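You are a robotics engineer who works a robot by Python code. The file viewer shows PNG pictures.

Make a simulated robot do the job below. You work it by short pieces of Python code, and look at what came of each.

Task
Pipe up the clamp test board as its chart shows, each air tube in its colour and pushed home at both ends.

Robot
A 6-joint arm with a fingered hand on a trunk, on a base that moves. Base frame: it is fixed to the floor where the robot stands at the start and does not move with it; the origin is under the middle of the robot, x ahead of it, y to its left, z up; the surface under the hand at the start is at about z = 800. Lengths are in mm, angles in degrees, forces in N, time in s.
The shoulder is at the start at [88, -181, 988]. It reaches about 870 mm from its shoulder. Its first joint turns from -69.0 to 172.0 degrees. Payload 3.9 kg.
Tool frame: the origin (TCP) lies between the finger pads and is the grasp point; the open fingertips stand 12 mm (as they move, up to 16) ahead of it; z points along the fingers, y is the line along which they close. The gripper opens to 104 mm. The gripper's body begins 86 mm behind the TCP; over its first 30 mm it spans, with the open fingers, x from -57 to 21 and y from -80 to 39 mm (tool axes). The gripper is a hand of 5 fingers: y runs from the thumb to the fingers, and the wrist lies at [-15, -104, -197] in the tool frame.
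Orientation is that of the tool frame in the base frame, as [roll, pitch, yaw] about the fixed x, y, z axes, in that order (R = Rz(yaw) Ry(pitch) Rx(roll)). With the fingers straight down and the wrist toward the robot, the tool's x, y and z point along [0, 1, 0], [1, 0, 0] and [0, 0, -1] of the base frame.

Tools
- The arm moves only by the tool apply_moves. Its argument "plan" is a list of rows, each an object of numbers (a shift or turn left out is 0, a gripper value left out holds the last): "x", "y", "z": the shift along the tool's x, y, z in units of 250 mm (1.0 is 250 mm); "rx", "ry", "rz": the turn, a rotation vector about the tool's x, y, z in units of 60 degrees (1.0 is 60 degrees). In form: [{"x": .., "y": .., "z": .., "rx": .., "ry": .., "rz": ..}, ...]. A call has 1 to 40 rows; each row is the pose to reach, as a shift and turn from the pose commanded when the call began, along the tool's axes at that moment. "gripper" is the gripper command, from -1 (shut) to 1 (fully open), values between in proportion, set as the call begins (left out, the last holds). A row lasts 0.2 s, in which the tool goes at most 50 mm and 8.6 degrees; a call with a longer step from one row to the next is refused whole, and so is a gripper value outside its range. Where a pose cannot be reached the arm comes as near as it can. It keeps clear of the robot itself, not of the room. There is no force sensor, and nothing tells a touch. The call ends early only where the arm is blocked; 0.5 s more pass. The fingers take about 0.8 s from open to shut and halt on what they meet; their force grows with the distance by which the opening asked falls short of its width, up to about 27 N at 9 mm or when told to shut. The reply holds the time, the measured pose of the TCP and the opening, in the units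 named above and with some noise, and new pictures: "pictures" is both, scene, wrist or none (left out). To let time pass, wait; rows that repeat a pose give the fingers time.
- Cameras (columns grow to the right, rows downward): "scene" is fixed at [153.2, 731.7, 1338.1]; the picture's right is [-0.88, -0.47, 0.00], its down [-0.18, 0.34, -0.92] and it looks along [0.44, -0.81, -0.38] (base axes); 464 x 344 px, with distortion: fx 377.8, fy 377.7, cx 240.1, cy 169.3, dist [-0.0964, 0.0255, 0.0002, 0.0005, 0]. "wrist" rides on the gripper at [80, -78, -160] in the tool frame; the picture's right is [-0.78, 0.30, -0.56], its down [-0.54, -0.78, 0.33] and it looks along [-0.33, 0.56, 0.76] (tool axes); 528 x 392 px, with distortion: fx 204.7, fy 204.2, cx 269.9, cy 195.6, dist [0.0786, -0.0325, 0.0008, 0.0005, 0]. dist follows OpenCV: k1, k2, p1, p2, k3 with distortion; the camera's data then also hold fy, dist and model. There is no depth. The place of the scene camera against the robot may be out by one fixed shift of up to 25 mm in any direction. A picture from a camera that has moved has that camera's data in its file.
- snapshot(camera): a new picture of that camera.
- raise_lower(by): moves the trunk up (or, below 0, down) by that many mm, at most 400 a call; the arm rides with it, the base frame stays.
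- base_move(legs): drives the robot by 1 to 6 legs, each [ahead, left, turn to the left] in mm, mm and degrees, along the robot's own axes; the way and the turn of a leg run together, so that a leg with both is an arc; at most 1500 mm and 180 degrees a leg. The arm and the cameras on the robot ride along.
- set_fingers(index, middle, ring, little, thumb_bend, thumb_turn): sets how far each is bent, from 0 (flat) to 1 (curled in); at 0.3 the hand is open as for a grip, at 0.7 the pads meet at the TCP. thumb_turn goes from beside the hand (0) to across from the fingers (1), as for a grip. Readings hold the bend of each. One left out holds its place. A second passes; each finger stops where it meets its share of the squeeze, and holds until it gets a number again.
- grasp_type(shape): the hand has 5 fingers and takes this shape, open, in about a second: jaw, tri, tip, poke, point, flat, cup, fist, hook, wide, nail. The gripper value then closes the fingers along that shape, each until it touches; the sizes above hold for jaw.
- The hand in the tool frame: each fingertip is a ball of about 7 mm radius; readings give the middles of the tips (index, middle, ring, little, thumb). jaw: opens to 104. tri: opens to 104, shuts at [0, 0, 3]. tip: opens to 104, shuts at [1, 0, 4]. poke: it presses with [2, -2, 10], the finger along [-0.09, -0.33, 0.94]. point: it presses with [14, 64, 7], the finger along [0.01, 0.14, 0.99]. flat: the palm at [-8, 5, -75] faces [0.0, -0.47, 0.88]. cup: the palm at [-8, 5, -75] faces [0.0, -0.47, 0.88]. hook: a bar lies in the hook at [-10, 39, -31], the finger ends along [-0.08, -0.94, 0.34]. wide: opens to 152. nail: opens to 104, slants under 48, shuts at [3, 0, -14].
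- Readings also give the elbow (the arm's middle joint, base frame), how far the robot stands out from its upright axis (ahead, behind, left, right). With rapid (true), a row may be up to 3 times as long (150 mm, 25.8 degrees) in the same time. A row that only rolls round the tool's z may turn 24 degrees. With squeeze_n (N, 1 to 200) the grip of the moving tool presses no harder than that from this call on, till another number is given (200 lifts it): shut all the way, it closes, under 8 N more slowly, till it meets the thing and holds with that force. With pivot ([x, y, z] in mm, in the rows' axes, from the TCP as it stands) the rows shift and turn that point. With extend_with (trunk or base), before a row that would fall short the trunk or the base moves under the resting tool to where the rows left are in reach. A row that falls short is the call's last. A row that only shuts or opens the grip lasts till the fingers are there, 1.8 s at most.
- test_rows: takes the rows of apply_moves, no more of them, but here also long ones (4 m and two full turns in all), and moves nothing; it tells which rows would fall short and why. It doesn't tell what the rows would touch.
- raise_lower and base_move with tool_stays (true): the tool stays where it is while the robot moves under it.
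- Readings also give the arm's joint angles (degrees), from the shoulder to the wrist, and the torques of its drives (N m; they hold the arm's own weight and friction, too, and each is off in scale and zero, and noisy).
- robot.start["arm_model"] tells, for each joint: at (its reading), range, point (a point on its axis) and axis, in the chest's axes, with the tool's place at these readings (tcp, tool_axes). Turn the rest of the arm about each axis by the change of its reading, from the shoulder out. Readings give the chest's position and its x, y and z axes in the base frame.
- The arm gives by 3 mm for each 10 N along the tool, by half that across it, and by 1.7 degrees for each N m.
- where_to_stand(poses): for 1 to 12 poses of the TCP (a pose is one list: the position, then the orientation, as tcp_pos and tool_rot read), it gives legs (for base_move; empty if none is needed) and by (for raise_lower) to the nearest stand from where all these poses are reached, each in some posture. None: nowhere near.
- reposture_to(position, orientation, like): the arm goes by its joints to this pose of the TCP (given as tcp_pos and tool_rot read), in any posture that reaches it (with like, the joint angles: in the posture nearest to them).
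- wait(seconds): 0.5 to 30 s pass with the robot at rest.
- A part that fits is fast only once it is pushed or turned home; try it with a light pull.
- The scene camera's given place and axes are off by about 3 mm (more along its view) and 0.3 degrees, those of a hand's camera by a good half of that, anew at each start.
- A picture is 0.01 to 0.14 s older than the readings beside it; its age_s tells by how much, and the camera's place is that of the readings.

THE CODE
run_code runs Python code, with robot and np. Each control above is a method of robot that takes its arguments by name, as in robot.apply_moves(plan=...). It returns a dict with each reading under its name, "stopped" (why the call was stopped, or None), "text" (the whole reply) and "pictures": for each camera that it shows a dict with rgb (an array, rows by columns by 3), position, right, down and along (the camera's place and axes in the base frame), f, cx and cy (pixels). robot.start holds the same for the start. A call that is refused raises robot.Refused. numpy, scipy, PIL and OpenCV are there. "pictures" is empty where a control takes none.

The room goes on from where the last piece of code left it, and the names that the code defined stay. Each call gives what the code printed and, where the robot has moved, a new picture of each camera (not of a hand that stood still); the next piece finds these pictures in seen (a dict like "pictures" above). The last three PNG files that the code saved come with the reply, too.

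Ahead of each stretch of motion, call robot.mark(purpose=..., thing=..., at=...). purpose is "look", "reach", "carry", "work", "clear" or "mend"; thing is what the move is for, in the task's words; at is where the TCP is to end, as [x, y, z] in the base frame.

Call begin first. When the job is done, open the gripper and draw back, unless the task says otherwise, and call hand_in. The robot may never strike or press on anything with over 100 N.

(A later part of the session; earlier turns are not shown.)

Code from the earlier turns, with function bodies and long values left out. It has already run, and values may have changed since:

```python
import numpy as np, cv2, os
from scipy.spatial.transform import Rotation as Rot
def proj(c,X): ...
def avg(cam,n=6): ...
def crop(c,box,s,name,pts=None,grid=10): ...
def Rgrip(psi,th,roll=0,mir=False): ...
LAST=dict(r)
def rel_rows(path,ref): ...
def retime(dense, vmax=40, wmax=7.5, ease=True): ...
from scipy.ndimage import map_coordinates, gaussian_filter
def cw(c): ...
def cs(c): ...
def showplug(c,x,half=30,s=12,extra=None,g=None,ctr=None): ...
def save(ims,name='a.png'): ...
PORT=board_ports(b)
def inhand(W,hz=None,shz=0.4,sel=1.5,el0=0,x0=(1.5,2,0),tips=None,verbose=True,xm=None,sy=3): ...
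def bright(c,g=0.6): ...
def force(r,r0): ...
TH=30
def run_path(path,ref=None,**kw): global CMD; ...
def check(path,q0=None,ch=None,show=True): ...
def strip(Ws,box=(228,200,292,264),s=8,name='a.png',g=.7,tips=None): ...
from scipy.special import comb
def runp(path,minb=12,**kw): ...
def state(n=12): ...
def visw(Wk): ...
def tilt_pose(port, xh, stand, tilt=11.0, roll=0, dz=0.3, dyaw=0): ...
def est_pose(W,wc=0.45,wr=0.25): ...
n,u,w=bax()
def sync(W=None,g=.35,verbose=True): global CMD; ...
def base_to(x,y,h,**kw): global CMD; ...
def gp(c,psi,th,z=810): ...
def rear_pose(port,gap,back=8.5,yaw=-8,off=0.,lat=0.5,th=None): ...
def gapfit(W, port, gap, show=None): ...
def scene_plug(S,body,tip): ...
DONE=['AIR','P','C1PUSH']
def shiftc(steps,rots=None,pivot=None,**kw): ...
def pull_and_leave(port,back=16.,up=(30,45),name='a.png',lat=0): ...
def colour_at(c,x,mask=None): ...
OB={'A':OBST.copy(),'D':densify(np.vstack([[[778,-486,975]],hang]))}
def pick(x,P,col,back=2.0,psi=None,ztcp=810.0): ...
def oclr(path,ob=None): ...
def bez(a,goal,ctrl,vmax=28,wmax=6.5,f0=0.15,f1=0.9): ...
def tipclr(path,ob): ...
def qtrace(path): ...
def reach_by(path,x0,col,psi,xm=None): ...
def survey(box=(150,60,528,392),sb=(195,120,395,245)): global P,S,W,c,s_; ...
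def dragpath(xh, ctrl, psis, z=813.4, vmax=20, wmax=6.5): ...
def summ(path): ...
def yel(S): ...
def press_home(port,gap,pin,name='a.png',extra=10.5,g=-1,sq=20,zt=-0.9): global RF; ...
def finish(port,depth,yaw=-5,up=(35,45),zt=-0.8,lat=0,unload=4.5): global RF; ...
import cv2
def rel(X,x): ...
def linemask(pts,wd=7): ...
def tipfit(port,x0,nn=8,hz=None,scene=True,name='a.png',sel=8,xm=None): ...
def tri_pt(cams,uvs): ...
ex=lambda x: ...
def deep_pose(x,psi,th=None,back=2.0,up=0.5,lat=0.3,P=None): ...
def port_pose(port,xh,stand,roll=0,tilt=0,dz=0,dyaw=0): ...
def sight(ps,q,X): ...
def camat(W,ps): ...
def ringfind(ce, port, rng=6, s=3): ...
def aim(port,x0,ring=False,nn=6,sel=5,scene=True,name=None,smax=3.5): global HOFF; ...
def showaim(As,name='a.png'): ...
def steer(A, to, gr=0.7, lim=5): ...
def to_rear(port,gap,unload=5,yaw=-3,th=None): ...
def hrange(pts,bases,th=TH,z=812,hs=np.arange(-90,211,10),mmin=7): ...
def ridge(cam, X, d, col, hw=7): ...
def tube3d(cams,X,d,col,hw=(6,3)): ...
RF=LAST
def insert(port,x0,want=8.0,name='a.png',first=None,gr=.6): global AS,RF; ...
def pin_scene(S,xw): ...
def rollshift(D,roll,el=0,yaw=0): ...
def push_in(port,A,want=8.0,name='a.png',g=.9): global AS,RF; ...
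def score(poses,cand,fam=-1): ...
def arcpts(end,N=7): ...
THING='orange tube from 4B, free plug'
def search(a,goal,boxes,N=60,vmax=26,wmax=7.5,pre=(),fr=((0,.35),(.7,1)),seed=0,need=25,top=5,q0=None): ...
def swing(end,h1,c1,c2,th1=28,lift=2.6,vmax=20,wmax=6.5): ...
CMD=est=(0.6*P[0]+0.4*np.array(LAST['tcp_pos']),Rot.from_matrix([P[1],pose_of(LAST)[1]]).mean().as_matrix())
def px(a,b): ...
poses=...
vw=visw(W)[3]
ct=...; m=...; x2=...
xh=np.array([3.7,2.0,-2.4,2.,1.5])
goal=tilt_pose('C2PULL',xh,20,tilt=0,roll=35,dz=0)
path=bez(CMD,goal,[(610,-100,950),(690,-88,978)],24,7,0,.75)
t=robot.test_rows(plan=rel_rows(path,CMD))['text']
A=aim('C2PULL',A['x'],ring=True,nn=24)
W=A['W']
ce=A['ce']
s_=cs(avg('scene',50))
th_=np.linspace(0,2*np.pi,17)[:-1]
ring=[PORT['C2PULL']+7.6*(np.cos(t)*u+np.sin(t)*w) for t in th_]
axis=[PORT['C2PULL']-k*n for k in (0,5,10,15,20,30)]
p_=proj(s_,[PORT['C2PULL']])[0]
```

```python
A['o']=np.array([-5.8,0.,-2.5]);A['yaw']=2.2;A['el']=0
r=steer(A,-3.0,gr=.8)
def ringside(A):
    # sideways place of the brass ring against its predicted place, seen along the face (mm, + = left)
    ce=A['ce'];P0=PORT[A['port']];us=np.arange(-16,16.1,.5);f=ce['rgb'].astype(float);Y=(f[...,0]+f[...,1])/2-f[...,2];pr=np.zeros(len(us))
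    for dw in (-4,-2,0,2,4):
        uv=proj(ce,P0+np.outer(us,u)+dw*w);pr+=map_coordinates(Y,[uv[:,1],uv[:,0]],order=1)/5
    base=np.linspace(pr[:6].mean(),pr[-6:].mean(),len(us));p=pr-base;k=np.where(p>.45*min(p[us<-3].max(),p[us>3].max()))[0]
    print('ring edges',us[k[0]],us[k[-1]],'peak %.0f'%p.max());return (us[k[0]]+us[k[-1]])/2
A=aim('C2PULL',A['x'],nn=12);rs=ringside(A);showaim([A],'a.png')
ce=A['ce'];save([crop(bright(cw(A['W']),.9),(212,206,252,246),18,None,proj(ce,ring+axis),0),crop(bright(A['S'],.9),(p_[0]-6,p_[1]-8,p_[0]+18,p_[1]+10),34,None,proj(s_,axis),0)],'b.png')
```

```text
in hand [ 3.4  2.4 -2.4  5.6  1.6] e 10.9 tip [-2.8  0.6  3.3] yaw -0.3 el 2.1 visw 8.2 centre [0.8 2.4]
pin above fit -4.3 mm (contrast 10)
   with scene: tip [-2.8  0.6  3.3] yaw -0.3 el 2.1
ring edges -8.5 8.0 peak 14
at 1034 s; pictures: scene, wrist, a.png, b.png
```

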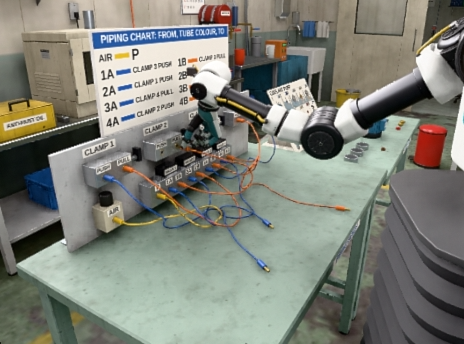

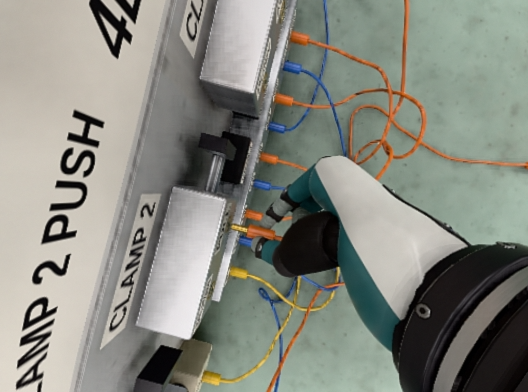

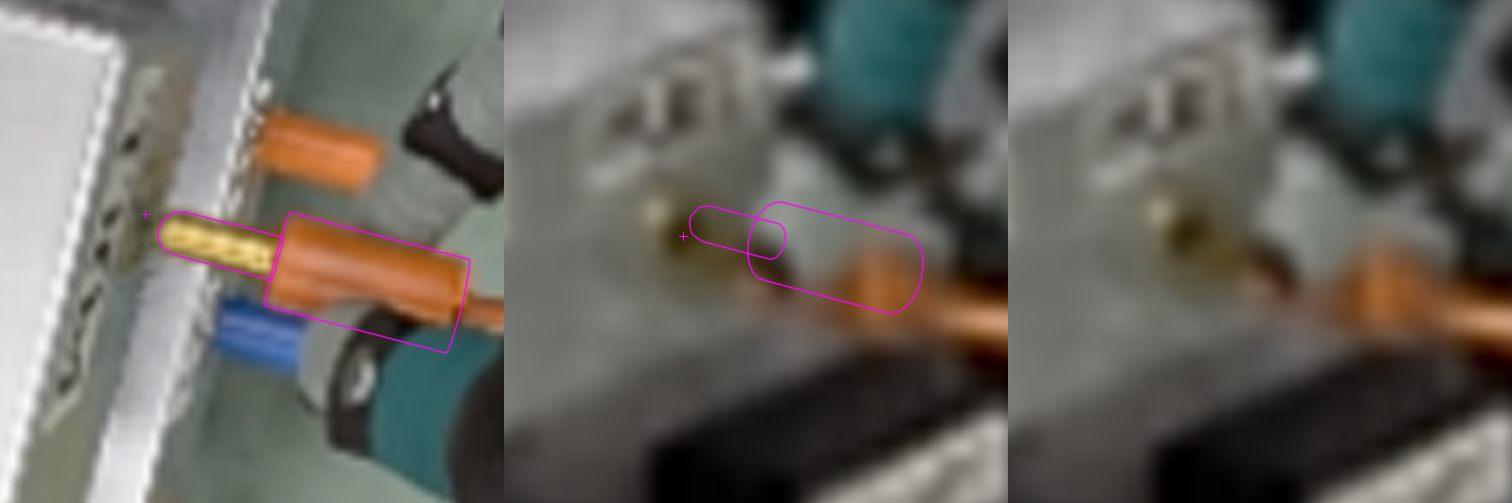

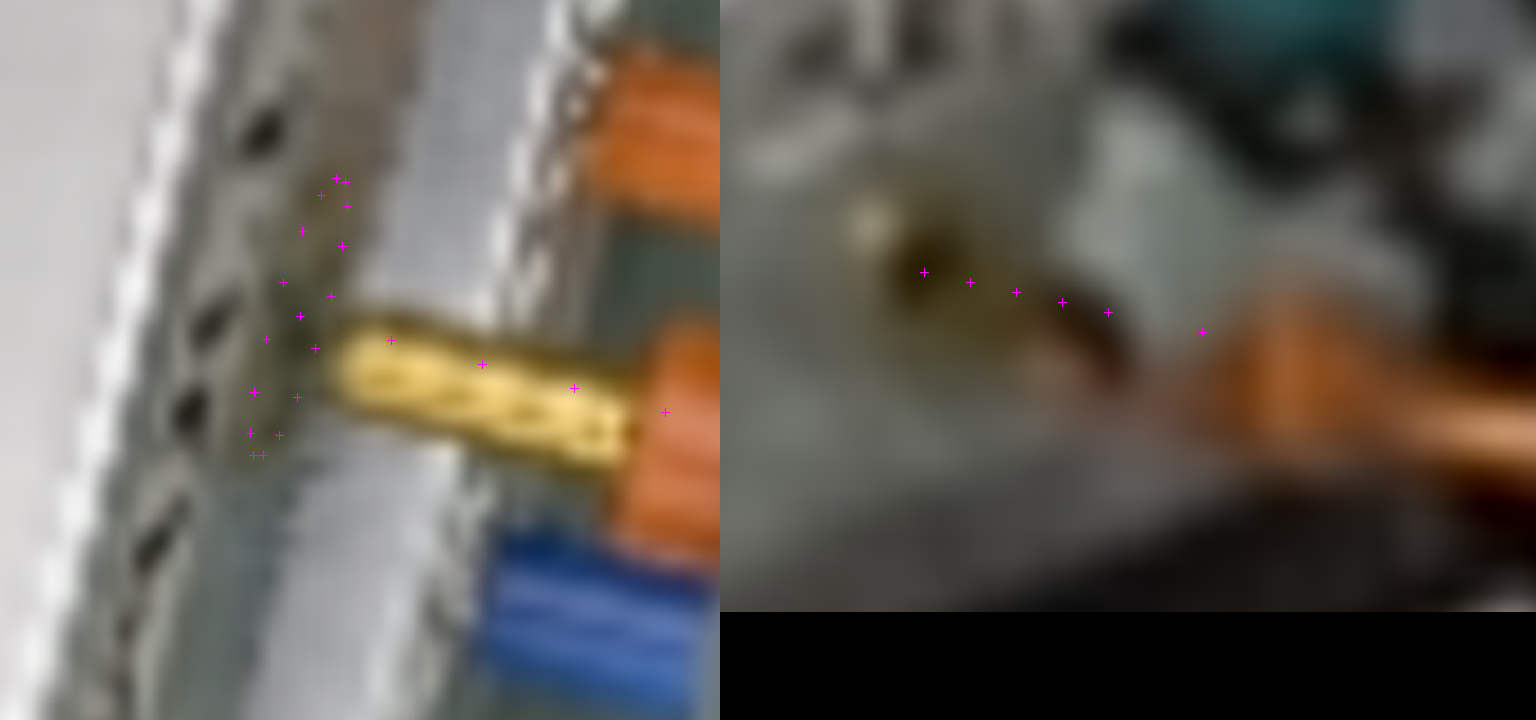

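```python
A['o']=np.array([-2.8,1.5,-1.1])
A=push_in('C2PULL',A,g=.85)
```

```text
in hand [ 3.5  2.5 -2.4  7.8  8.5] e 10.1 tip [ 2.9 -2.   6.2] yaw -2.5 el 8.9 visw 8.1 centre [-0.9  2.1]
F [0.5 0.4 0.2]
in hand [ 2.9  2.5 -2.5  9.6  9.6] e 9.8 tip [ 4.7 -1.7  8.5] yaw -1.8 el 10.8 visw 8.1 centre [-0.9  3.7]
F [ 4.5  0.4 -0.7] [1.2, 10.0, 3.5] [-0.7, -10.7, 2.4]
in hand [ 2.5  2.5 -2.5  9.   9.3] e 8.9 tip [ 9.2 -1.3  8.5] yaw -2.1 el 10.1 visw 8.2 centre [-0.4  3.9]
F [2.6 1.2 1.4] [1.2, 10.0, 3.5] [-0.7, -10.7, 2.4]
at 1036 s; pictures: scene, wrist, a.png
```

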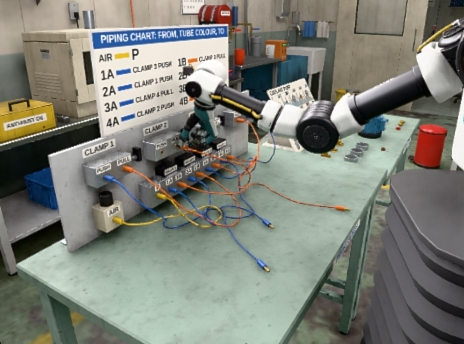

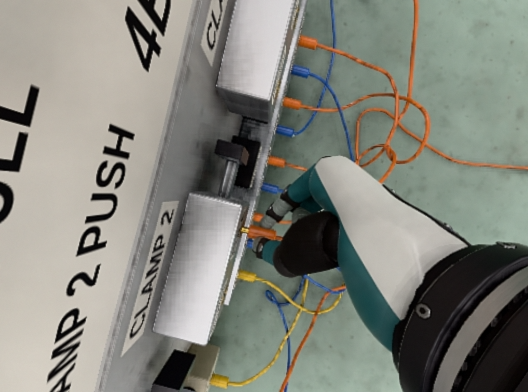

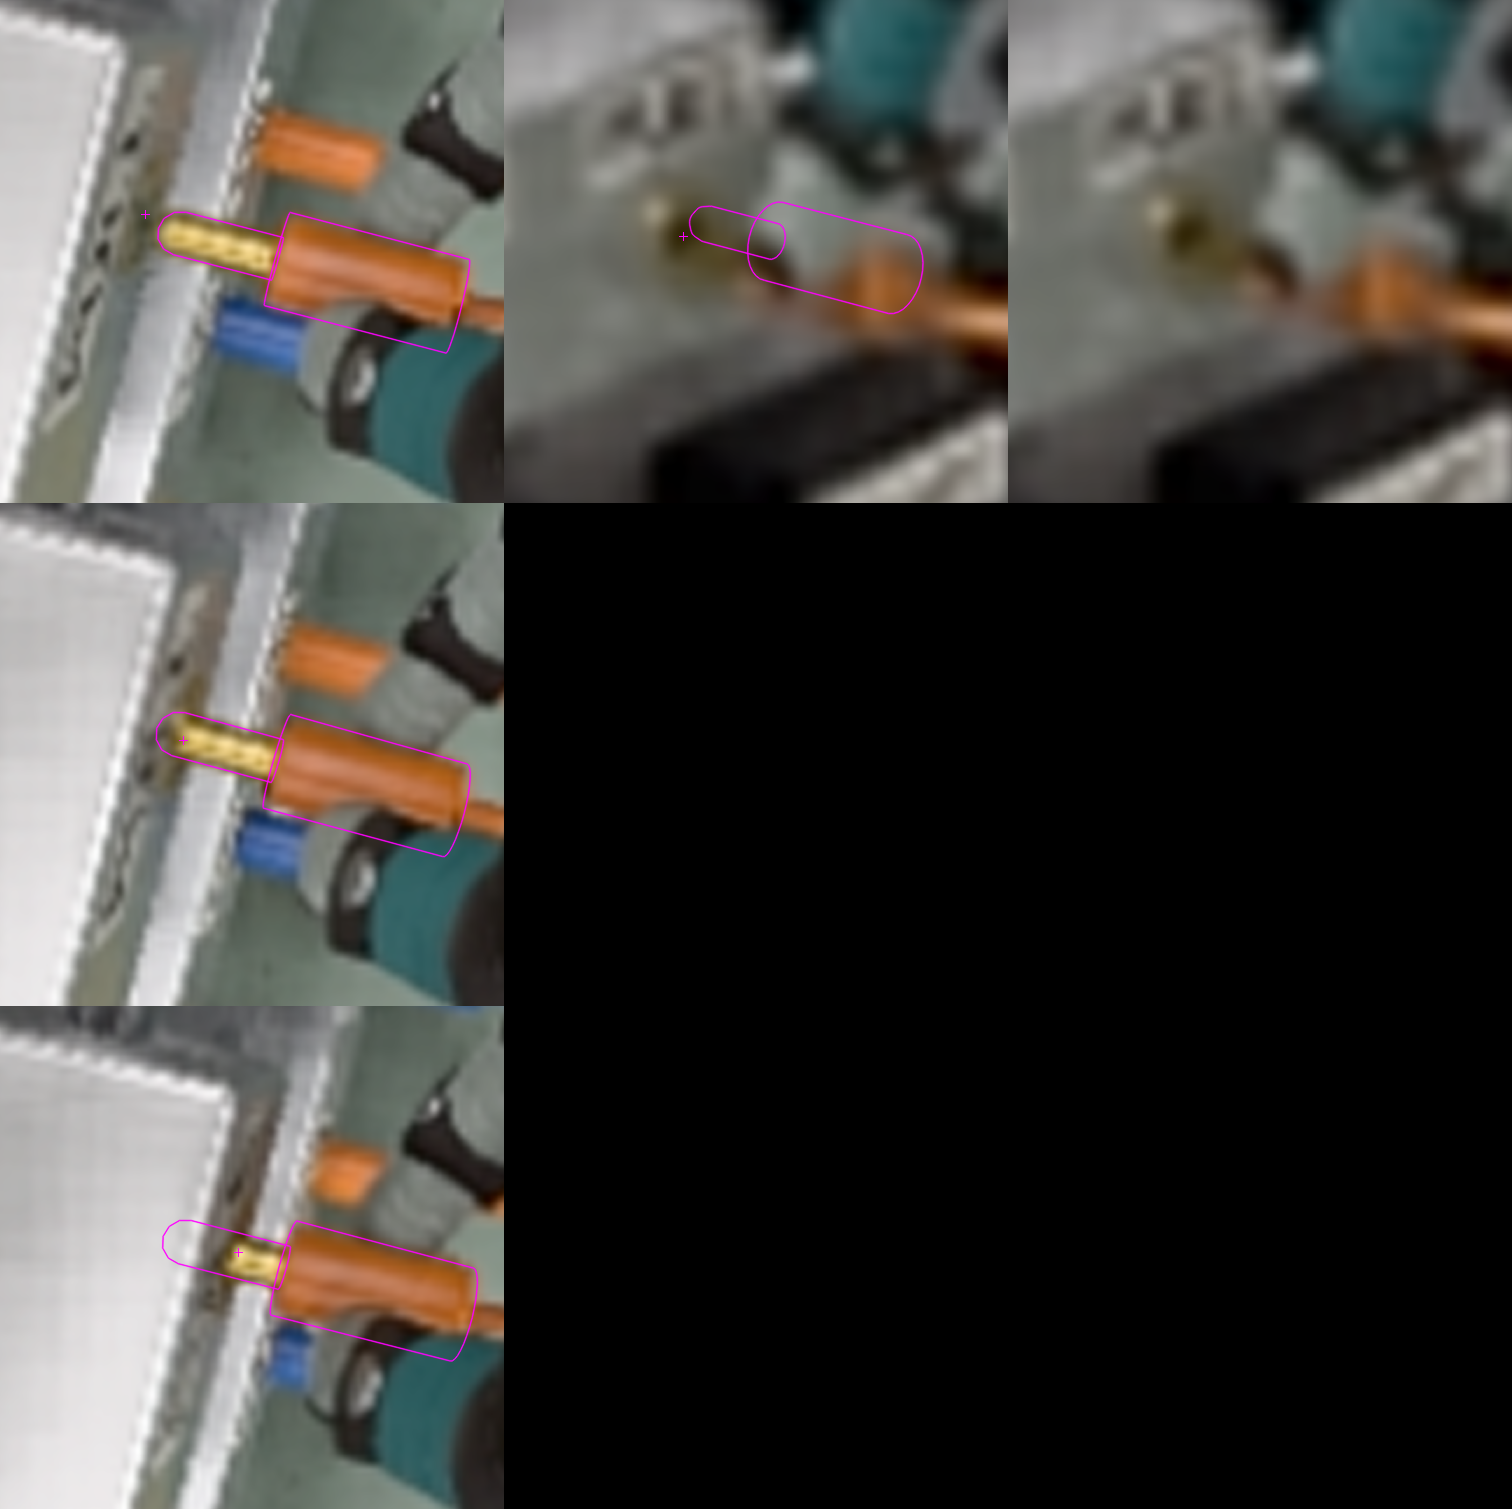

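```python
def finish1(port,depth,yaw=-5,unload=0.8):
    robot.mark(purpose='reach',thing='tube behind the plug in port '+port,at=rear_pose(port,16.4-depth)[0].round(0).tolist())
    g_,pin,W=to_rear(port,16.4-depth,unload=unload,yaw=yaw);S=cs(avg('scene',40));ps=est_pose(W,.5,.5)
    tips=[ps[0]+ps[1]@np.array(LAST['fingertips'][i]) for i in (0,4)];p_=proj(S,[PORT[port]-25*n])[0]
    im=crop(bright(S,.9),(p_[0]-14,p_[1]-12,p_[0]+14,p_[1]+12),28,None,proj(S,[PORT[port]-k*n for k in (0,10,20,30,40,50)]),0)
    for t in tips:
        q=(proj(S,[t])[0]-p_+[14,12])*28;cv2.circle(im,tuple(np.round(q).astype(int)),int(7*S['f']/((t-S['position'])@S['along'])*28),(0,255,255),1)
    save([im,crop(bright(cw(W),.8),(216,196,286,262),10,None,None,0)],'a.png');return g_,pin
def finish2(port,g_,pin,up=(35,45),zt=-1.6,lat=0):
    global RF
    assert abs(pin[1])<3 and abs(pin[2])<4 and -pin[0]>g_+25+6 and g_<11,'check the plug'
    l=np.clip(-0.6-pin[1],-3,3)*.8;v=np.clip(zt-pin[2],-3,3)*.8;adv=-pin[0]-(g_+25+8.5)
    r=shiftc([(adv,l,v)]*3,gripper=-0.985,squeeze_n=20);RF=LAST;W,P=state(4);Ws=[W];tp=r['fingertips'];sep=tp[0][1]-tp[4][1];print(tp[0],tp[4])
    if not(7.5<sep<17.6 and abs(tp[0][0]-tp[4][0])<4):
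        strip(Ws,box=(216,200,286,258),s=9,name='a.png');raise AssertionError('tips not right on the tube')
    robot.mark(purpose='work',thing='press the plug home in port '+port,at=(PORT[port]-33*n+3*w).round(0).tolist())
    T=g_+12+max(0,sep-11)*.3;m=int(np.ceil(T/3));r=shiftc([(T*f,2.2*f,.6*f) for f in np.linspace(0,1,m+1)[1:]]);W,P=state(8);F=force(r,RF);tp=r['fingertips'];print('F',F,tp[0],tp[4]);g_=gapfit(W,port,0.5);Ws.append(W)
    ok=lambda tp:7<tp[0][1]-tp[4][1]<18 and abs(tp[0][0]-tp[4][0])<5
    if ok(tp) and F[0]<26 and (g_>2.0 or F[0]<18):
        r=shiftc([(1.7,.3,.15),(3.4,.6,.3)]);W,P=state(8);F=force(r,RF);tp=r['fingertips'];print('F',F,tp[0],tp[4]);g_=gapfit(W,port,0.5);Ws.append(W)
    strip(Ws,box=(216,200,286,258),s=7,name='a.png')
    assert g_<2.0 and F[0]>17 and ok(tp),'not home'
    return pull_and_leave(port,back=7+.42*F[0],up=up,name='b.png',lat=lat)
g_,pin=finish1('C2PULL',9.2)
```

```text
rows 7 ikerr 0.0 margin 21 sv 75 dq 9 board 11 table 163 q end [ 49.   8.   0.  51. -39. -91. 119.]
gap 6.8 left -0.3 yaw 0.5 pinch [-40.5   1.3  -0.6]
at 1039 s; pictures: scene, wrist, a.png
```

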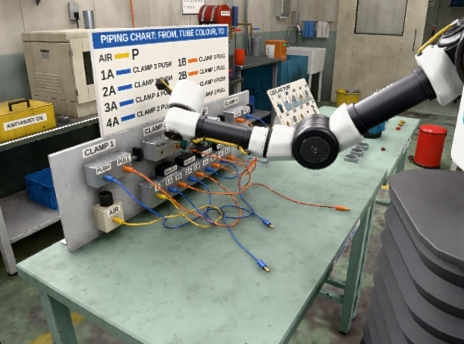

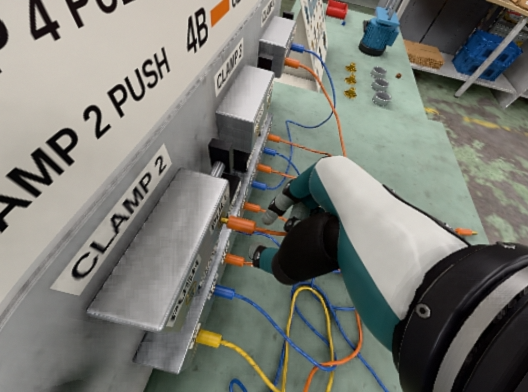

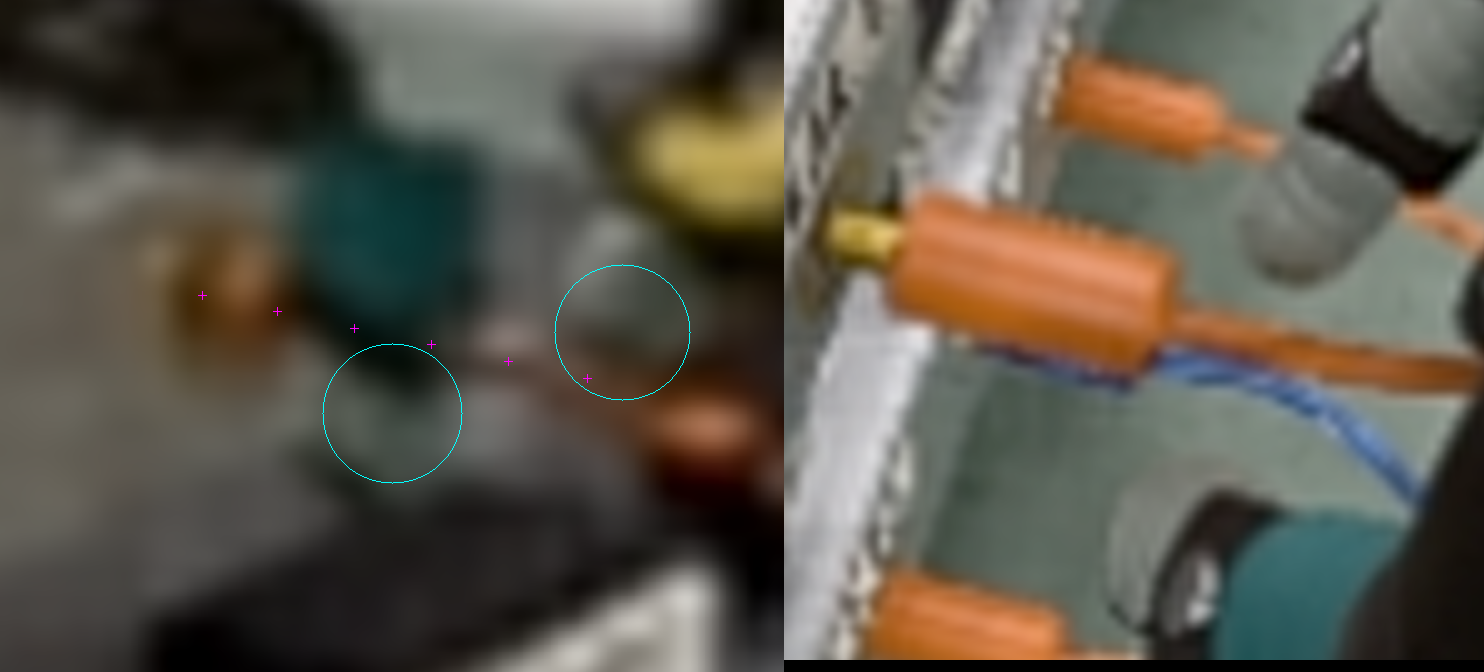

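```python
I=finish2('C2PULL',g_,pin,zt=-1.3,up=(45,35));print(I['gap'],DONE)
```

```text
[2.5, 6.4, 4.6] [-0.1, -10.2, 4.0]
F [22.9  0.8  0.1] [1.2, 5.0, 5.5] [-0.3, -8.8, 2.7]
gap 1.2 left 0.4 yaw -1.2 pinch [-30.   -1.   -1.3]
pull F [-4.3 -0.  -1.9] [2.2, 4.6, 5.6] [-0.3, -8.8, 2.7]
gap 0.3 left 0.4 yaw -1.2 pinch [-34.7  -0.9  -1.1]
pnp: too few ['C2PUSH']
front (in,left,up) [-0.9  0.1 -0. ] yaw -0.2 el 2.5 e 7.9 | centre in level frame [ 71.4   8.  -35.9]
measured - commanded [-0.3 -0.1 -1.4]
0.8567519621875205 ['AIR', 'P', 'C1PUSH', '3A', 'C4PULL', '3B', 'C4PUSH', '4B', '2B', '2A', '4A', 'C1PULL', '1B', '1A', 'C2PULL']
at 1045 s; pictures: scene, wrist, a.png, b.png
```

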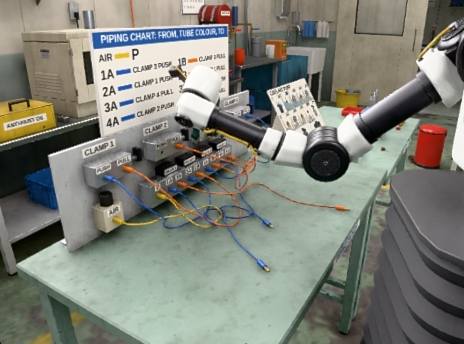

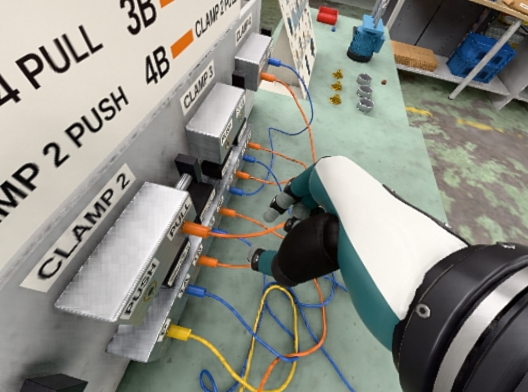

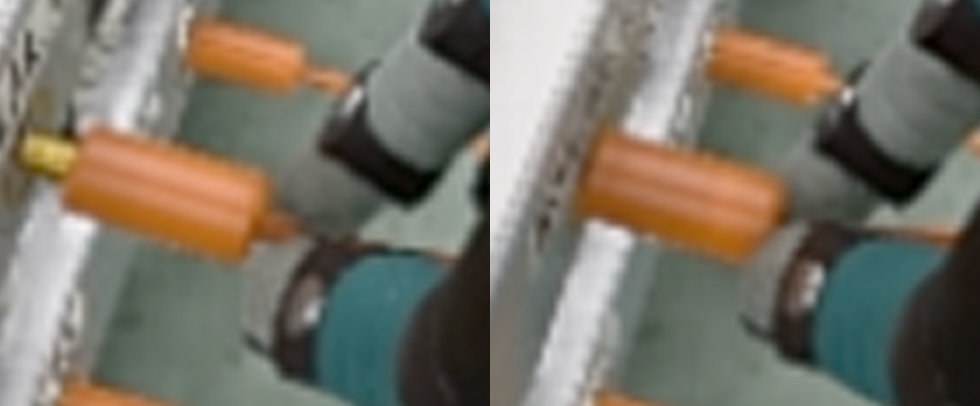

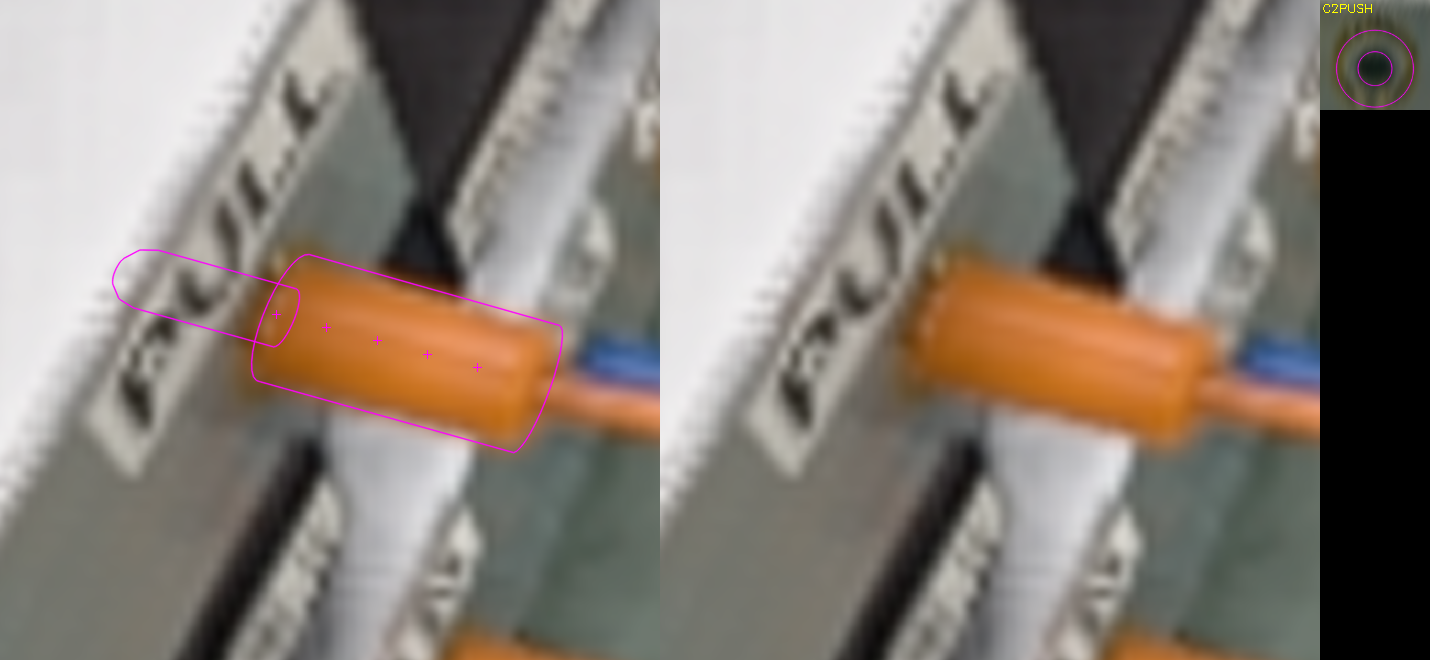

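```python
W,P=state(10);S=avg('scene',30);c=cw(W);s_=cs(S)
crop(bright(s_,.85),(150,120,370,285),7,'b.png',None,10)
xH2=scene_plug(s_,(341,208),(348,209));xC1=scene_plug(s_,(265,222),(272,227));xB2=scene_plug(s_,(261,263),(268,270))
b=[tuple(LAST['robot x, y, heading'])]
for y in (-262,-200,-150,-100,-50,0,50):
    print(y,end=' ');hrange([(x_,y) for x_ in (355,400,450,500,550,600)],b,z=830,mmin=8)
```

```text
plug [ 353.7 -260.9 -172.9] sd [0.5 0.6 2.5] e 5.5
plug [507.3 -81.8 150.6] sd [0.7 0.7 1.6] e 4.5
plug [440.5  90.1 148.1] sd [0.4 0.4 1. ] e 5.9
-262 (25.8, 103.4, 21.9) -20..0,180..200 | -20..10,160..190 | -20..20,140..170 | -30..30,120..150 | -30..40,100..130 | -50..60,90..110
-200 (25.8, 103.4, 21.9) -20..20,180..200 | -20..30,160..190 | -20..40,140..180 | -20..50,120..170 | -30..70,110..150 | -40..130
-150 (25.8, 103.4, 21.9) -30..40,170..200 | -20..50,150..190 | -20..50,140..180 | -20..70,120..170 | -30..160 | -40..140
-100 (25.8, 103.4, 21.9) 10..60,160..190 | -30..70,150..190 | -20..80,130..180 | -20..170 | -30..170 | -30..150
-50 (25.8, 103.4, 21.9) 40..100,140..190 | 30..180 | -30..180 | -20..170 | -30..170 | -30..150
0 (25.8, 103.4, 21.9) 70..180 | 50..180 | 40..180 | 20..170 | -30..170 | -30..160
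50 (25.8, 103.4, 21.9) 80..180 | 80..180 | 60..170 | 50..170 | 30..180 | -30..160
at 1045 s; pictures: b.png
```

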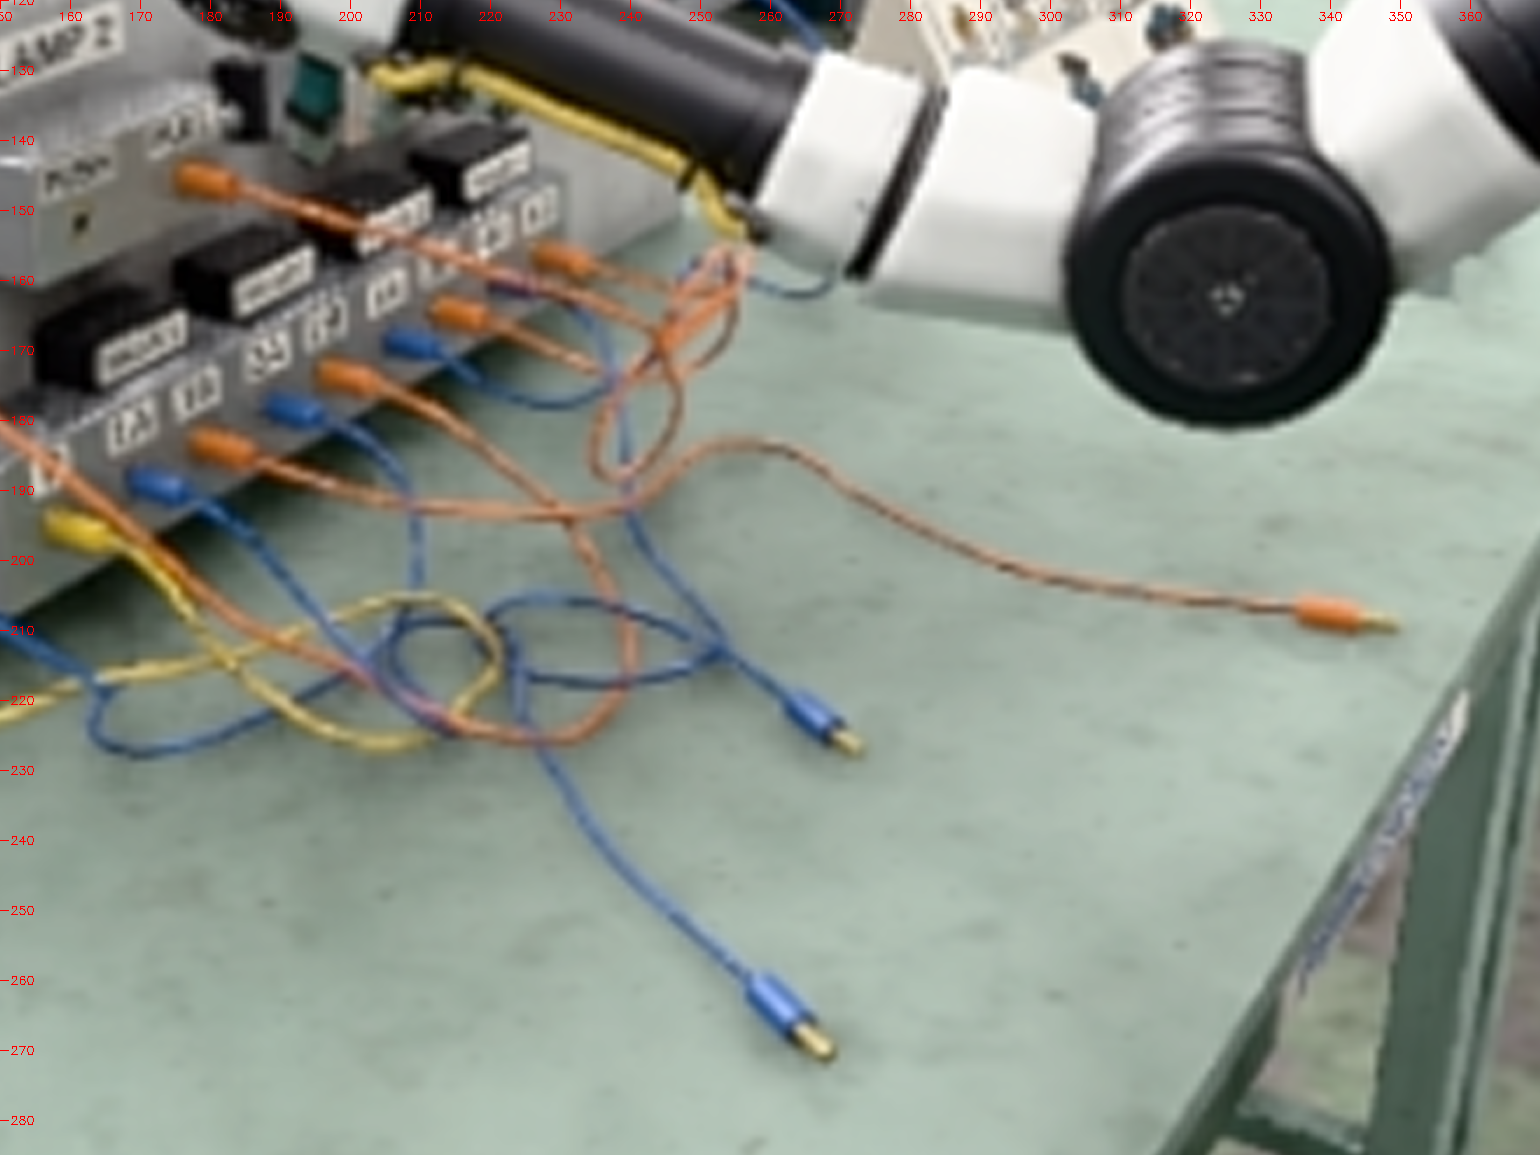

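```python
def poly3(pts,step=10):
    pts=np.array(pts,float);s=np.r_[0,np.cumsum(np.linalg.norm(np.diff(pts,axis=0),axis=1))];t=np.arange(0,s[-1]+.1,step);return np.c_[[np.interp(t,s,pts[:,k]) for k in range(3)]].T
OB['G']=poly3([PORT['C2PULL'],(775,-87,975),(735,-92,968),(700,-125,945),(670,-190,900),(655,-245,865),(620,-215,825),(660,-300,850),(690,-350,845),PORT['4B']])
OB['B']=poly3([PORT['1A'],(770,-44,855),(700,-25,848),(640,-12,835),(630,-20,810)]);OBST=np.vstack(list(OB.values()))
def bezh(p0,p1,ctrl,h0,h1,vmax=28,wmax=7.5,f0=0.,f1=1.,R0=None):
    Kp=np.array([p0]+[np.array(k,float) for k in ctrl]+[p1]);m=len(Kp)-1;t=np.linspace(0,1,120)[:,None]
    B=sum(comb(m,i)*t**i*(1-t)**(m-i)*Kp[i] for i in range(m+1));s=np.r_[0,np.cumsum(np.linalg.norm(np.diff(B,axis=0),axis=1))];s/=s[-1]
    g=np.clip((s-f0)/(f1-f0),0,1);g=.6*g+.4*g*g*(3-2*g);E=np.zeros(3) if R0 is None else Rot.from_matrix(Rgrip(h0,TH).T@R0).as_rotvec()
    return retime([(b,Rgrip(h0+(h1-h0)*k,TH)@Rot.from_rotvec(E*(1-k)).as_matrix()) for b,k in zip(B,g)],vmax,wmax)
def searchh(a,h0,p1,h1,boxes,N=40,vmax=30,wmax=8.3,pre=(),fr=((0,.25),(.6,1)),seed=0,need=25,top=4):
    rs=np.random.RandomState(seed);res=[]
    for _ in range(N):
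        cs_=[tuple(np.round(rs.uniform(lo,hi),-1)) for lo,hi in boxes];f0,f1=round(rs.uniform(*fr[0]),2),round(rs.uniform(*fr[1]),2)
        path=list(pre)+bezh(a[0],p1,cs_,h0,h1,vmax,wmax,f0,f1,a[1]);o,q=check(path,show=False)
        if o[:,0].max()<.5 and o[:,1].min()>6 and o[:,3].max()<28:
            cl=min(oclr(path)[len(pre):].min(),min(tipclr(path,OBST))-5);res.append((min(o[:,2].min(),40)+min(cl,need)-1.5*len(path)-.5*o[:,3].max(),o[:,2].min(),o[:,1].min(),o[:,3].max(),cl,o[:,4].min(),len(path),cs_,f0,f1,path))
    res.sort(key=lambda t:-t[0])
    for r_ in res[:top]:print('sv %.0f mg %.0f dq %.0f clr %.0f board %.0f rows %d'%r_[1:7],[tuple(map(int,k)) for k in r_[7]],r_[8:10])
    return res[0][-1] if res else None
THING='orange tube from 1B, free plug';h0=np.degrees(np.arctan2(CMD[1][1,0],CMD[1][0,0]));xH2[3]%=360
goal=gp(xH2,186,TH,836)
path=searchh(CMD,h0,goal[0],186,[((560,-110,960),(660,-30,1020)),((420,-120,880),(540,-10,950))],N=40,fr=((0,.12),(.65,.95)))
print(robot.test_rows(plan=rel_rows(path,CMD))['text'][:300]);qtrace(path[::4])
```

```text
Traceback (most recent call last):
  File "code555", line 23, in <module>
    print(robot.test_rows(plan=rel_rows(path,CMD))['text'][:300]);qtrace(path[::4])
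                               ~~~~~~~~^^^^^^^^^^
  File "code19", line 6, in rel_rows
    for p,R in path:
               ^^^^
TypeError: 'NoneType' object is not iterable
at 1045 s; pictures: none, as the robot has not moved
```

```python
path=bezh(CMD[0],goal[0],[(600,-60,990),(470,-40,900)],h0,186,30,8.3,0,.8,CMD[1]);qtrace(path)
```

```text
[ 703.  -83. 1009.] [-3. 28. -0.] [  39.    8.    0.   76.  -39. -101.  108.] [  0.  14. 105.   7.]
[ 682.  -79. 1004.] [ 5. 28.  0.] [ 32.   8.   0.  87. -36. -99. 101.] [  0.  16. 108.  11.]
[664. -76. 998.] [13. 28. -0.] [ 26.   9.   0.  95. -31. -97.  95.] [  0.  18. 103.   9.]
[648. -73. 992.] [22. 28.  0.] [ 21.  11.   0. 103. -26. -95.  89.] [ 0. 20. 95.  7.]
[632. -72. 987.] [30. 28. -0.] [ 16.  14.   0. 109. -19. -93.  85.] [ 0. 22. 86.  7.]
[618. -71. 981.] [38. 28.  0.] [ 11.  19.   0. 115. -11. -90.  82.] [ 0. 25. 76.  8.]
[605. -71. 975.] [46. 28.  0.] [  5.  24.   0. 119.  -3. -86.  81.] [ 0. 25. 67.  9.]
[591. -71. 968.] [55. 28. -0.] [ -1.  32.   0. 122.   6. -81.  81.] [ 0. 22. 57.  9.]
[579. -72. 962.] [63. 28. -0.] [ -8.  41.   0. 124.  15. -72.  82.] [ 0. 20. 48.  9.]
[567. -74. 956.] [71. 28.  0.] [-15.  53.   0. 125.  22. -60.  84.] [ 0. 19. 37. 12.]
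[555. -76. 950.] [79. 28. -0.] [-26.  67.   0. 124.  24. -44.  90.] [ 0. 20. 16. 16.]
[543. -79. 944.] [88. 28. -0.] [-31.  74.   0. 124.  35. -33.  80.] [40. 20. 10. 11.]
[531. -82. 938.] [96. 28. -0.] [-44.  91.   0. 121.  32. -10.  88.] [60. 22.  6. 23.]
[520. -86. 931.] [104.  28.   0.] [-20.  69.   0. 123.  80. -36.  27.] [79. 21. 34. 61.]
[509. -91. 925.] [112.  28.  -0.] [-21.  71.   0. 119.  82. -36.  20.] [44. 25. 35.  7.]
[498. -97. 919.] [121.  28.   0.] [-42. 110.   0. 102. 187. -17. -65.] [ 14. -23.   5. 105.]
[ 486. -103.  912.] [129.  28.  -0.] [-44. 110.   0.  99. 182. -25. -67.] [  0. -18.   6.   7.]
[ 475. -111.  906.] [137.  28.   0.] [-52. 116.   0.  93. 195. -35. -83.] [  0. -31.  24.  16.]
[ 464. -119.  900.] [145.  28.   0.] [-57. 120.   0.  88. 199. -43. -90.] [  0. -35.  35.   8.]
[ 453. -128.  893.] [153.  28.   0.] [-62. 124.   0.  85. 199. -49. -96.] [  0. -35.  43.   6.]
[ 442. -139.  886.] [162.  28.  -0.] [ -66.  126.    0.   82.  199.  -54. -102.] [  0. -35.  48.   5.]
[ 430. -151.  879.] [170.  28.   0.] [ -69.  129.    0.   80.  197.  -59. -107.] [  0. -33.  51.   5.]
[ 417. -166.  872.] [178.  28.  -0.] [ -72.  130.    0.   78.  194.  -62. -112.] [  0. -30.  53.   5.]
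[ 403. -184.  863.] [186.  28.   0.] [ -74.  131.    0.   77.  191.  -64. -117.] [  0. -27.  53.   5.]
[ 387. -207.  854.] [186.  28.  -0.] [ -75.  128.    0.   77.  189.  -63. -119.] [  0. -25.  48.   3.]
[ 372. -232.  845.] [186.  28.  -0.] [ -77.  125.    0.   76.  187.  -64. -121.] [  0. -23.  43.   3.]
[ 361. -250.  839.] [186.  28.  -0.] [ -78.  123.    0.   74.  186.  -65. -123.] [  0. -22.  40.   2.]
[ 356. -261.  836.] [186.  28.  -0.] [ -80.  122.    0.   73.  186.  -65. -124.] [  0. -22.  39.   1.]
at 1045 s; pictures: none, as the robot has not moved
```

```python
path=searchh(CMD,h0,goal[0],186,[((600,-80,880),(680,0,980)),((560,-60,850),(660,40,900)),((380,-100,850),(500,20,900))],N=50,fr=((0,.15),(.55,.85)))
print(robot.test_rows(plan=rel_rows(path,CMD))['text'][:300]);qtrace(path[::3])
```

```text
sv 38 mg 14 dq 14 clr 26 board 84 rows 29 [(600, -30, 910), (630, 40, 860), (450, -30, 880)] (0.03, 0.84)
sv 37 mg 14 dq 15 clr 33 board 86 rows 29 [(610, -30, 980), (660, -20, 860), (460, -40, 900)] (0.01, 0.78)
sv 37 mg 16 dq 15 clr 26 board 81 rows 29 [(650, -10, 910), (630, -50, 890), (410, -80, 880)] (0.0, 0.8)
sv 37 mg 16 dq 14 clr 23 board 80 rows 28 [(660, -10, 890), (620, 0, 900), (420, -70, 860)] (0.0, 0.83)
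would fall short: row 24 (row 24: joint 4 at its end (1 is at the shoulder); short by 21.0 mm and 323.0 degrees; another posture of the arm reaches the last pose; with extend_with the robot looks for a place from which the rows are in reach)
fingertips at the last pose, as now bent (base frame): [[3
[ 705.  -80. 1002.] [-8. 28. -0.] [  40.    7.    0.   71.  -40. -101.  113.] [  0.  14. 101.   2.]
[660. -51. 956.] [16. 28. -0.] [ 23.   6.   0.  93. -34. -91.  96.] [  0.  24. 105.  22.]
[625. -28. 921.] [40. 28. -0.] [ 10.   9.   0. 105. -20. -79.  80.] [ 0. 32. 94. 16.]
[587. -19. 895.] [64. 28.  0.] [ -1.  18.   0. 113.   2. -68.  65.] [ 0. 31. 85. 22.]
[545. -29. 879.] [89. 28. -0.] [-12.  36.   0. 117.  30. -55.  50.] [ 0. 27. 74. 27.]
[507. -52. 871.] [113.  28.  -0.] [-20.  56.   0. 115.  65. -41.  23.] [ 0. 29. 57. 35.]
[471. -84. 865.] [137.  28.   0.] [-18.  66.   0. 107. 100. -49. -18.] [ 0. 37. 47. 41.]
[ 436. -124.  859.] [161.  28.  -0.] [-11.  63.   0.  98. 107. -72. -43.] [ 0. 43. 50. 25.]
[ 396. -180.  850.] [185.  28.  -0.] [ -9.  61.   0.  93. 104. -93. -63.] [ 0. 22. 52. 21.]
[ 361. -250.  838.] [186.  28.  -0.] [-22.  72.   0.  88. 115. -85. -78.] [ 0. 30. 39. 15.]
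at 1045 s; pictures: scene, wrist
```

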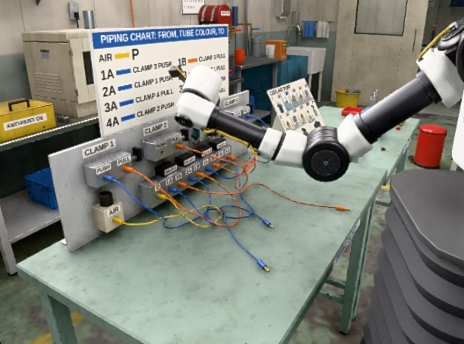

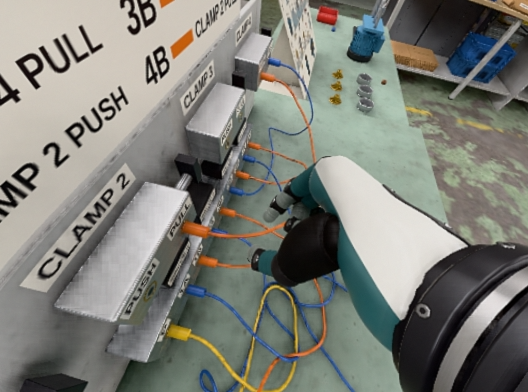

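```python
def rel_rows(path,ref):
    p0,R0=ref;rows=[];prev=np.zeros(3)
    for p,R in path:
        d=R0.T@(p-p0)/250;v=np.degrees(Rot.from_matrix(R0.T@R).as_rotvec());a=np.linalg.norm(v)
        if a>90:
            v2=v*(1-360/a)
            if np.linalg.norm(v2-prev)<np.linalg.norm(v-prev):v=v2
        prev=v;rv=v/60
        rows.append(dict(x=float(d[0]),y=float(d[1]),z=float(d[2]),rx=float(rv[0]),ry=float(rv[1]),rz=float(rv[2])))
    return rows
path=bezh(CMD[0],goal[0],[(610,-30,975),(660,-15,860),(455,-40,895)],h0,186,30,8.3,.01,.79,CMD[1]);summ(path)
print(robot.test_rows(plan=rel_rows(path,CMD))['text'][:300])
```

```text
rows 29 ikerr 0.0 margin 14 sv 37 dq 15 board 86 table 40 q end [-24.  73.   0.  87. 116. -85. -80.]
obst 39.0 pin 37
every row is in reach
fingertips at the last pose, as now bent (base frame): [[352.0, -241.0, 837.0], [387.0, -262.0, 877.0], [405.0, -263.0, 877.0], [418.0, -262.0, 877.0], [357.0, -281.0, 837.0]]
at 1045 s; pictures: scene, wrist
```

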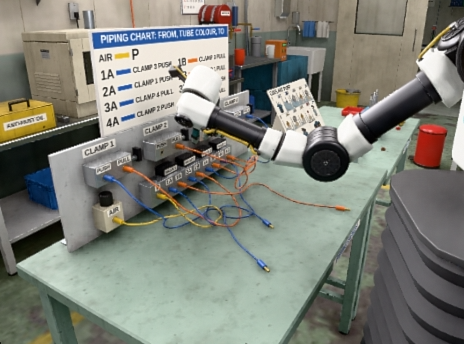

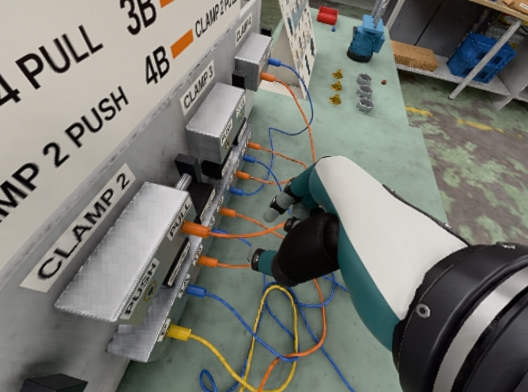

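```python
x,W,P=reach_by(path,xH2,'o',186)
```

```text
rows 29 ikerr 0.0 margin 14 sv 37 dq 15 board 86 table 40 q end [-24.  73.   0.  87. 116. -85. -80.]
t 1051.9 tcp [355.1, -260.2, 840.6] rot [179.8, -28.6, -173.6] open 25.0 stopped None
  q [-25.7, 75.0, 0.0, 87.8, 118.7, -83.5, -80.1] base [25.8, 103.4, 21.9] trunk [-384.0, 73.0]
  bend [0.59, 0.93, 0.95, 0.96, 0.6, 1.0] tips [[-0.2, 20.0, 3.7], [-8.6, -3.5, -47.2], [-25.4, -6.9, -56.0], [-35.7, -7.7, -61.5], [0.2, -21.2, 3.0]]
plug [ 354.8 -261.3  806.3  188.3    0. ] e 7.2
measured - commanded [-0.2  0.2  4. ]
at 1052 s; pictures: scene, wrist, b.png
```

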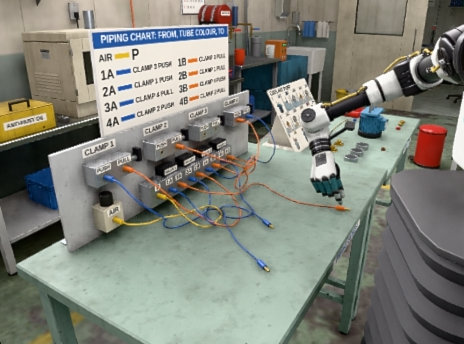

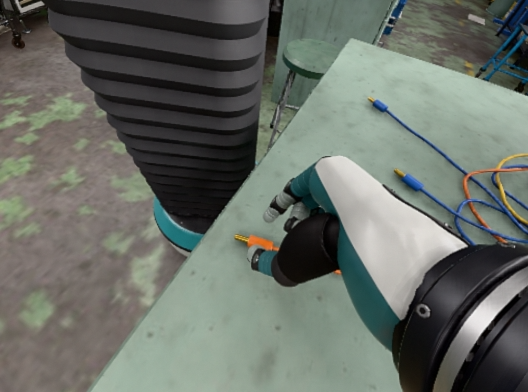

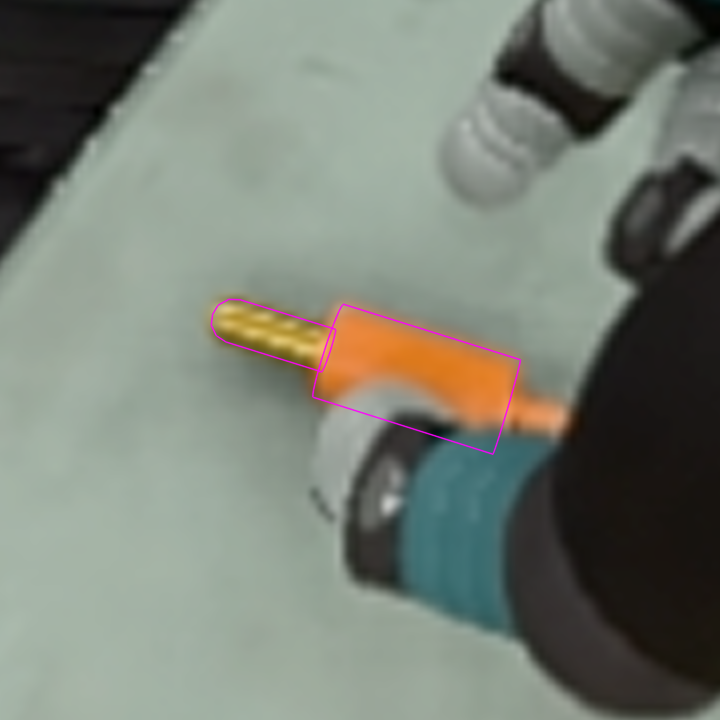

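```python
sync(W,g=.85)
xh,W,P=pick(x,P,'o',back=2.0)
path=dragpath(xh,[(385,-180),(457,-101)],[172,150],z=813.6,vmax=22);assert summ(path)
robot.mark(purpose='carry',thing=THING+', laid out as a rest for the blue plugs',at=path[-1][0].round(0).tolist())
r=runp(path,minb=8);W,P=state(10);c=cw(W);crop(bright(c,.8),(150,60,528,392),3.5,'a.png',None,20);print(visw(W)[3]);sync(W)
```

```text
measured - commanded [-0.1  0.1  2.6]
in hand [ 4.7  3.3 -5.6  0.3  0. ] tip [33.6  3.5 -5.6] e 10.1
visw 6.6 z 813.1 810.8109883326442 [-0.1, 8.4, 5.4] [1.0, -13.6, 3.6]
rows 12 ikerr 0.0 margin 22 sv 47 dq 5 board 235 table 17 q end [ -6.  51.   0.  92.  95. -71. -37.]
obst 58.0 pin 147
rows 12 ikerr 0.0 margin 22 sv 47 dq 5 board 235 table 17 q end [ -6.  51.   0.  92.  95. -71. -37.]
t 1058.6 tcp [462.6, -101.3, 813.6] rot [-180.0, -28.4, 150.0] open 6.1 stopped None
  q [-6.8, 51.7, 0.0, 93.2, 95.7, -70.5, -36.3] base [25.8, 103.4, 21.9] trunk [-384.0, 73.0]
  bend [0.67, 0.98, 1.0, 1.0, 0.65, 1.0] tips [[1.3, 8.7, 5.0], [-8.9, -3.0, -54.9], [-24.8, -6.1, -61.8], [-35.8, -7.2, -67.9], [1.0, -14.8, 2.5]]
7.699999999999562
measured - commanded [ 0.1 -0.1  0. ]
at 1059 s; pictures: scene, wrist, c.png, a.png
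```

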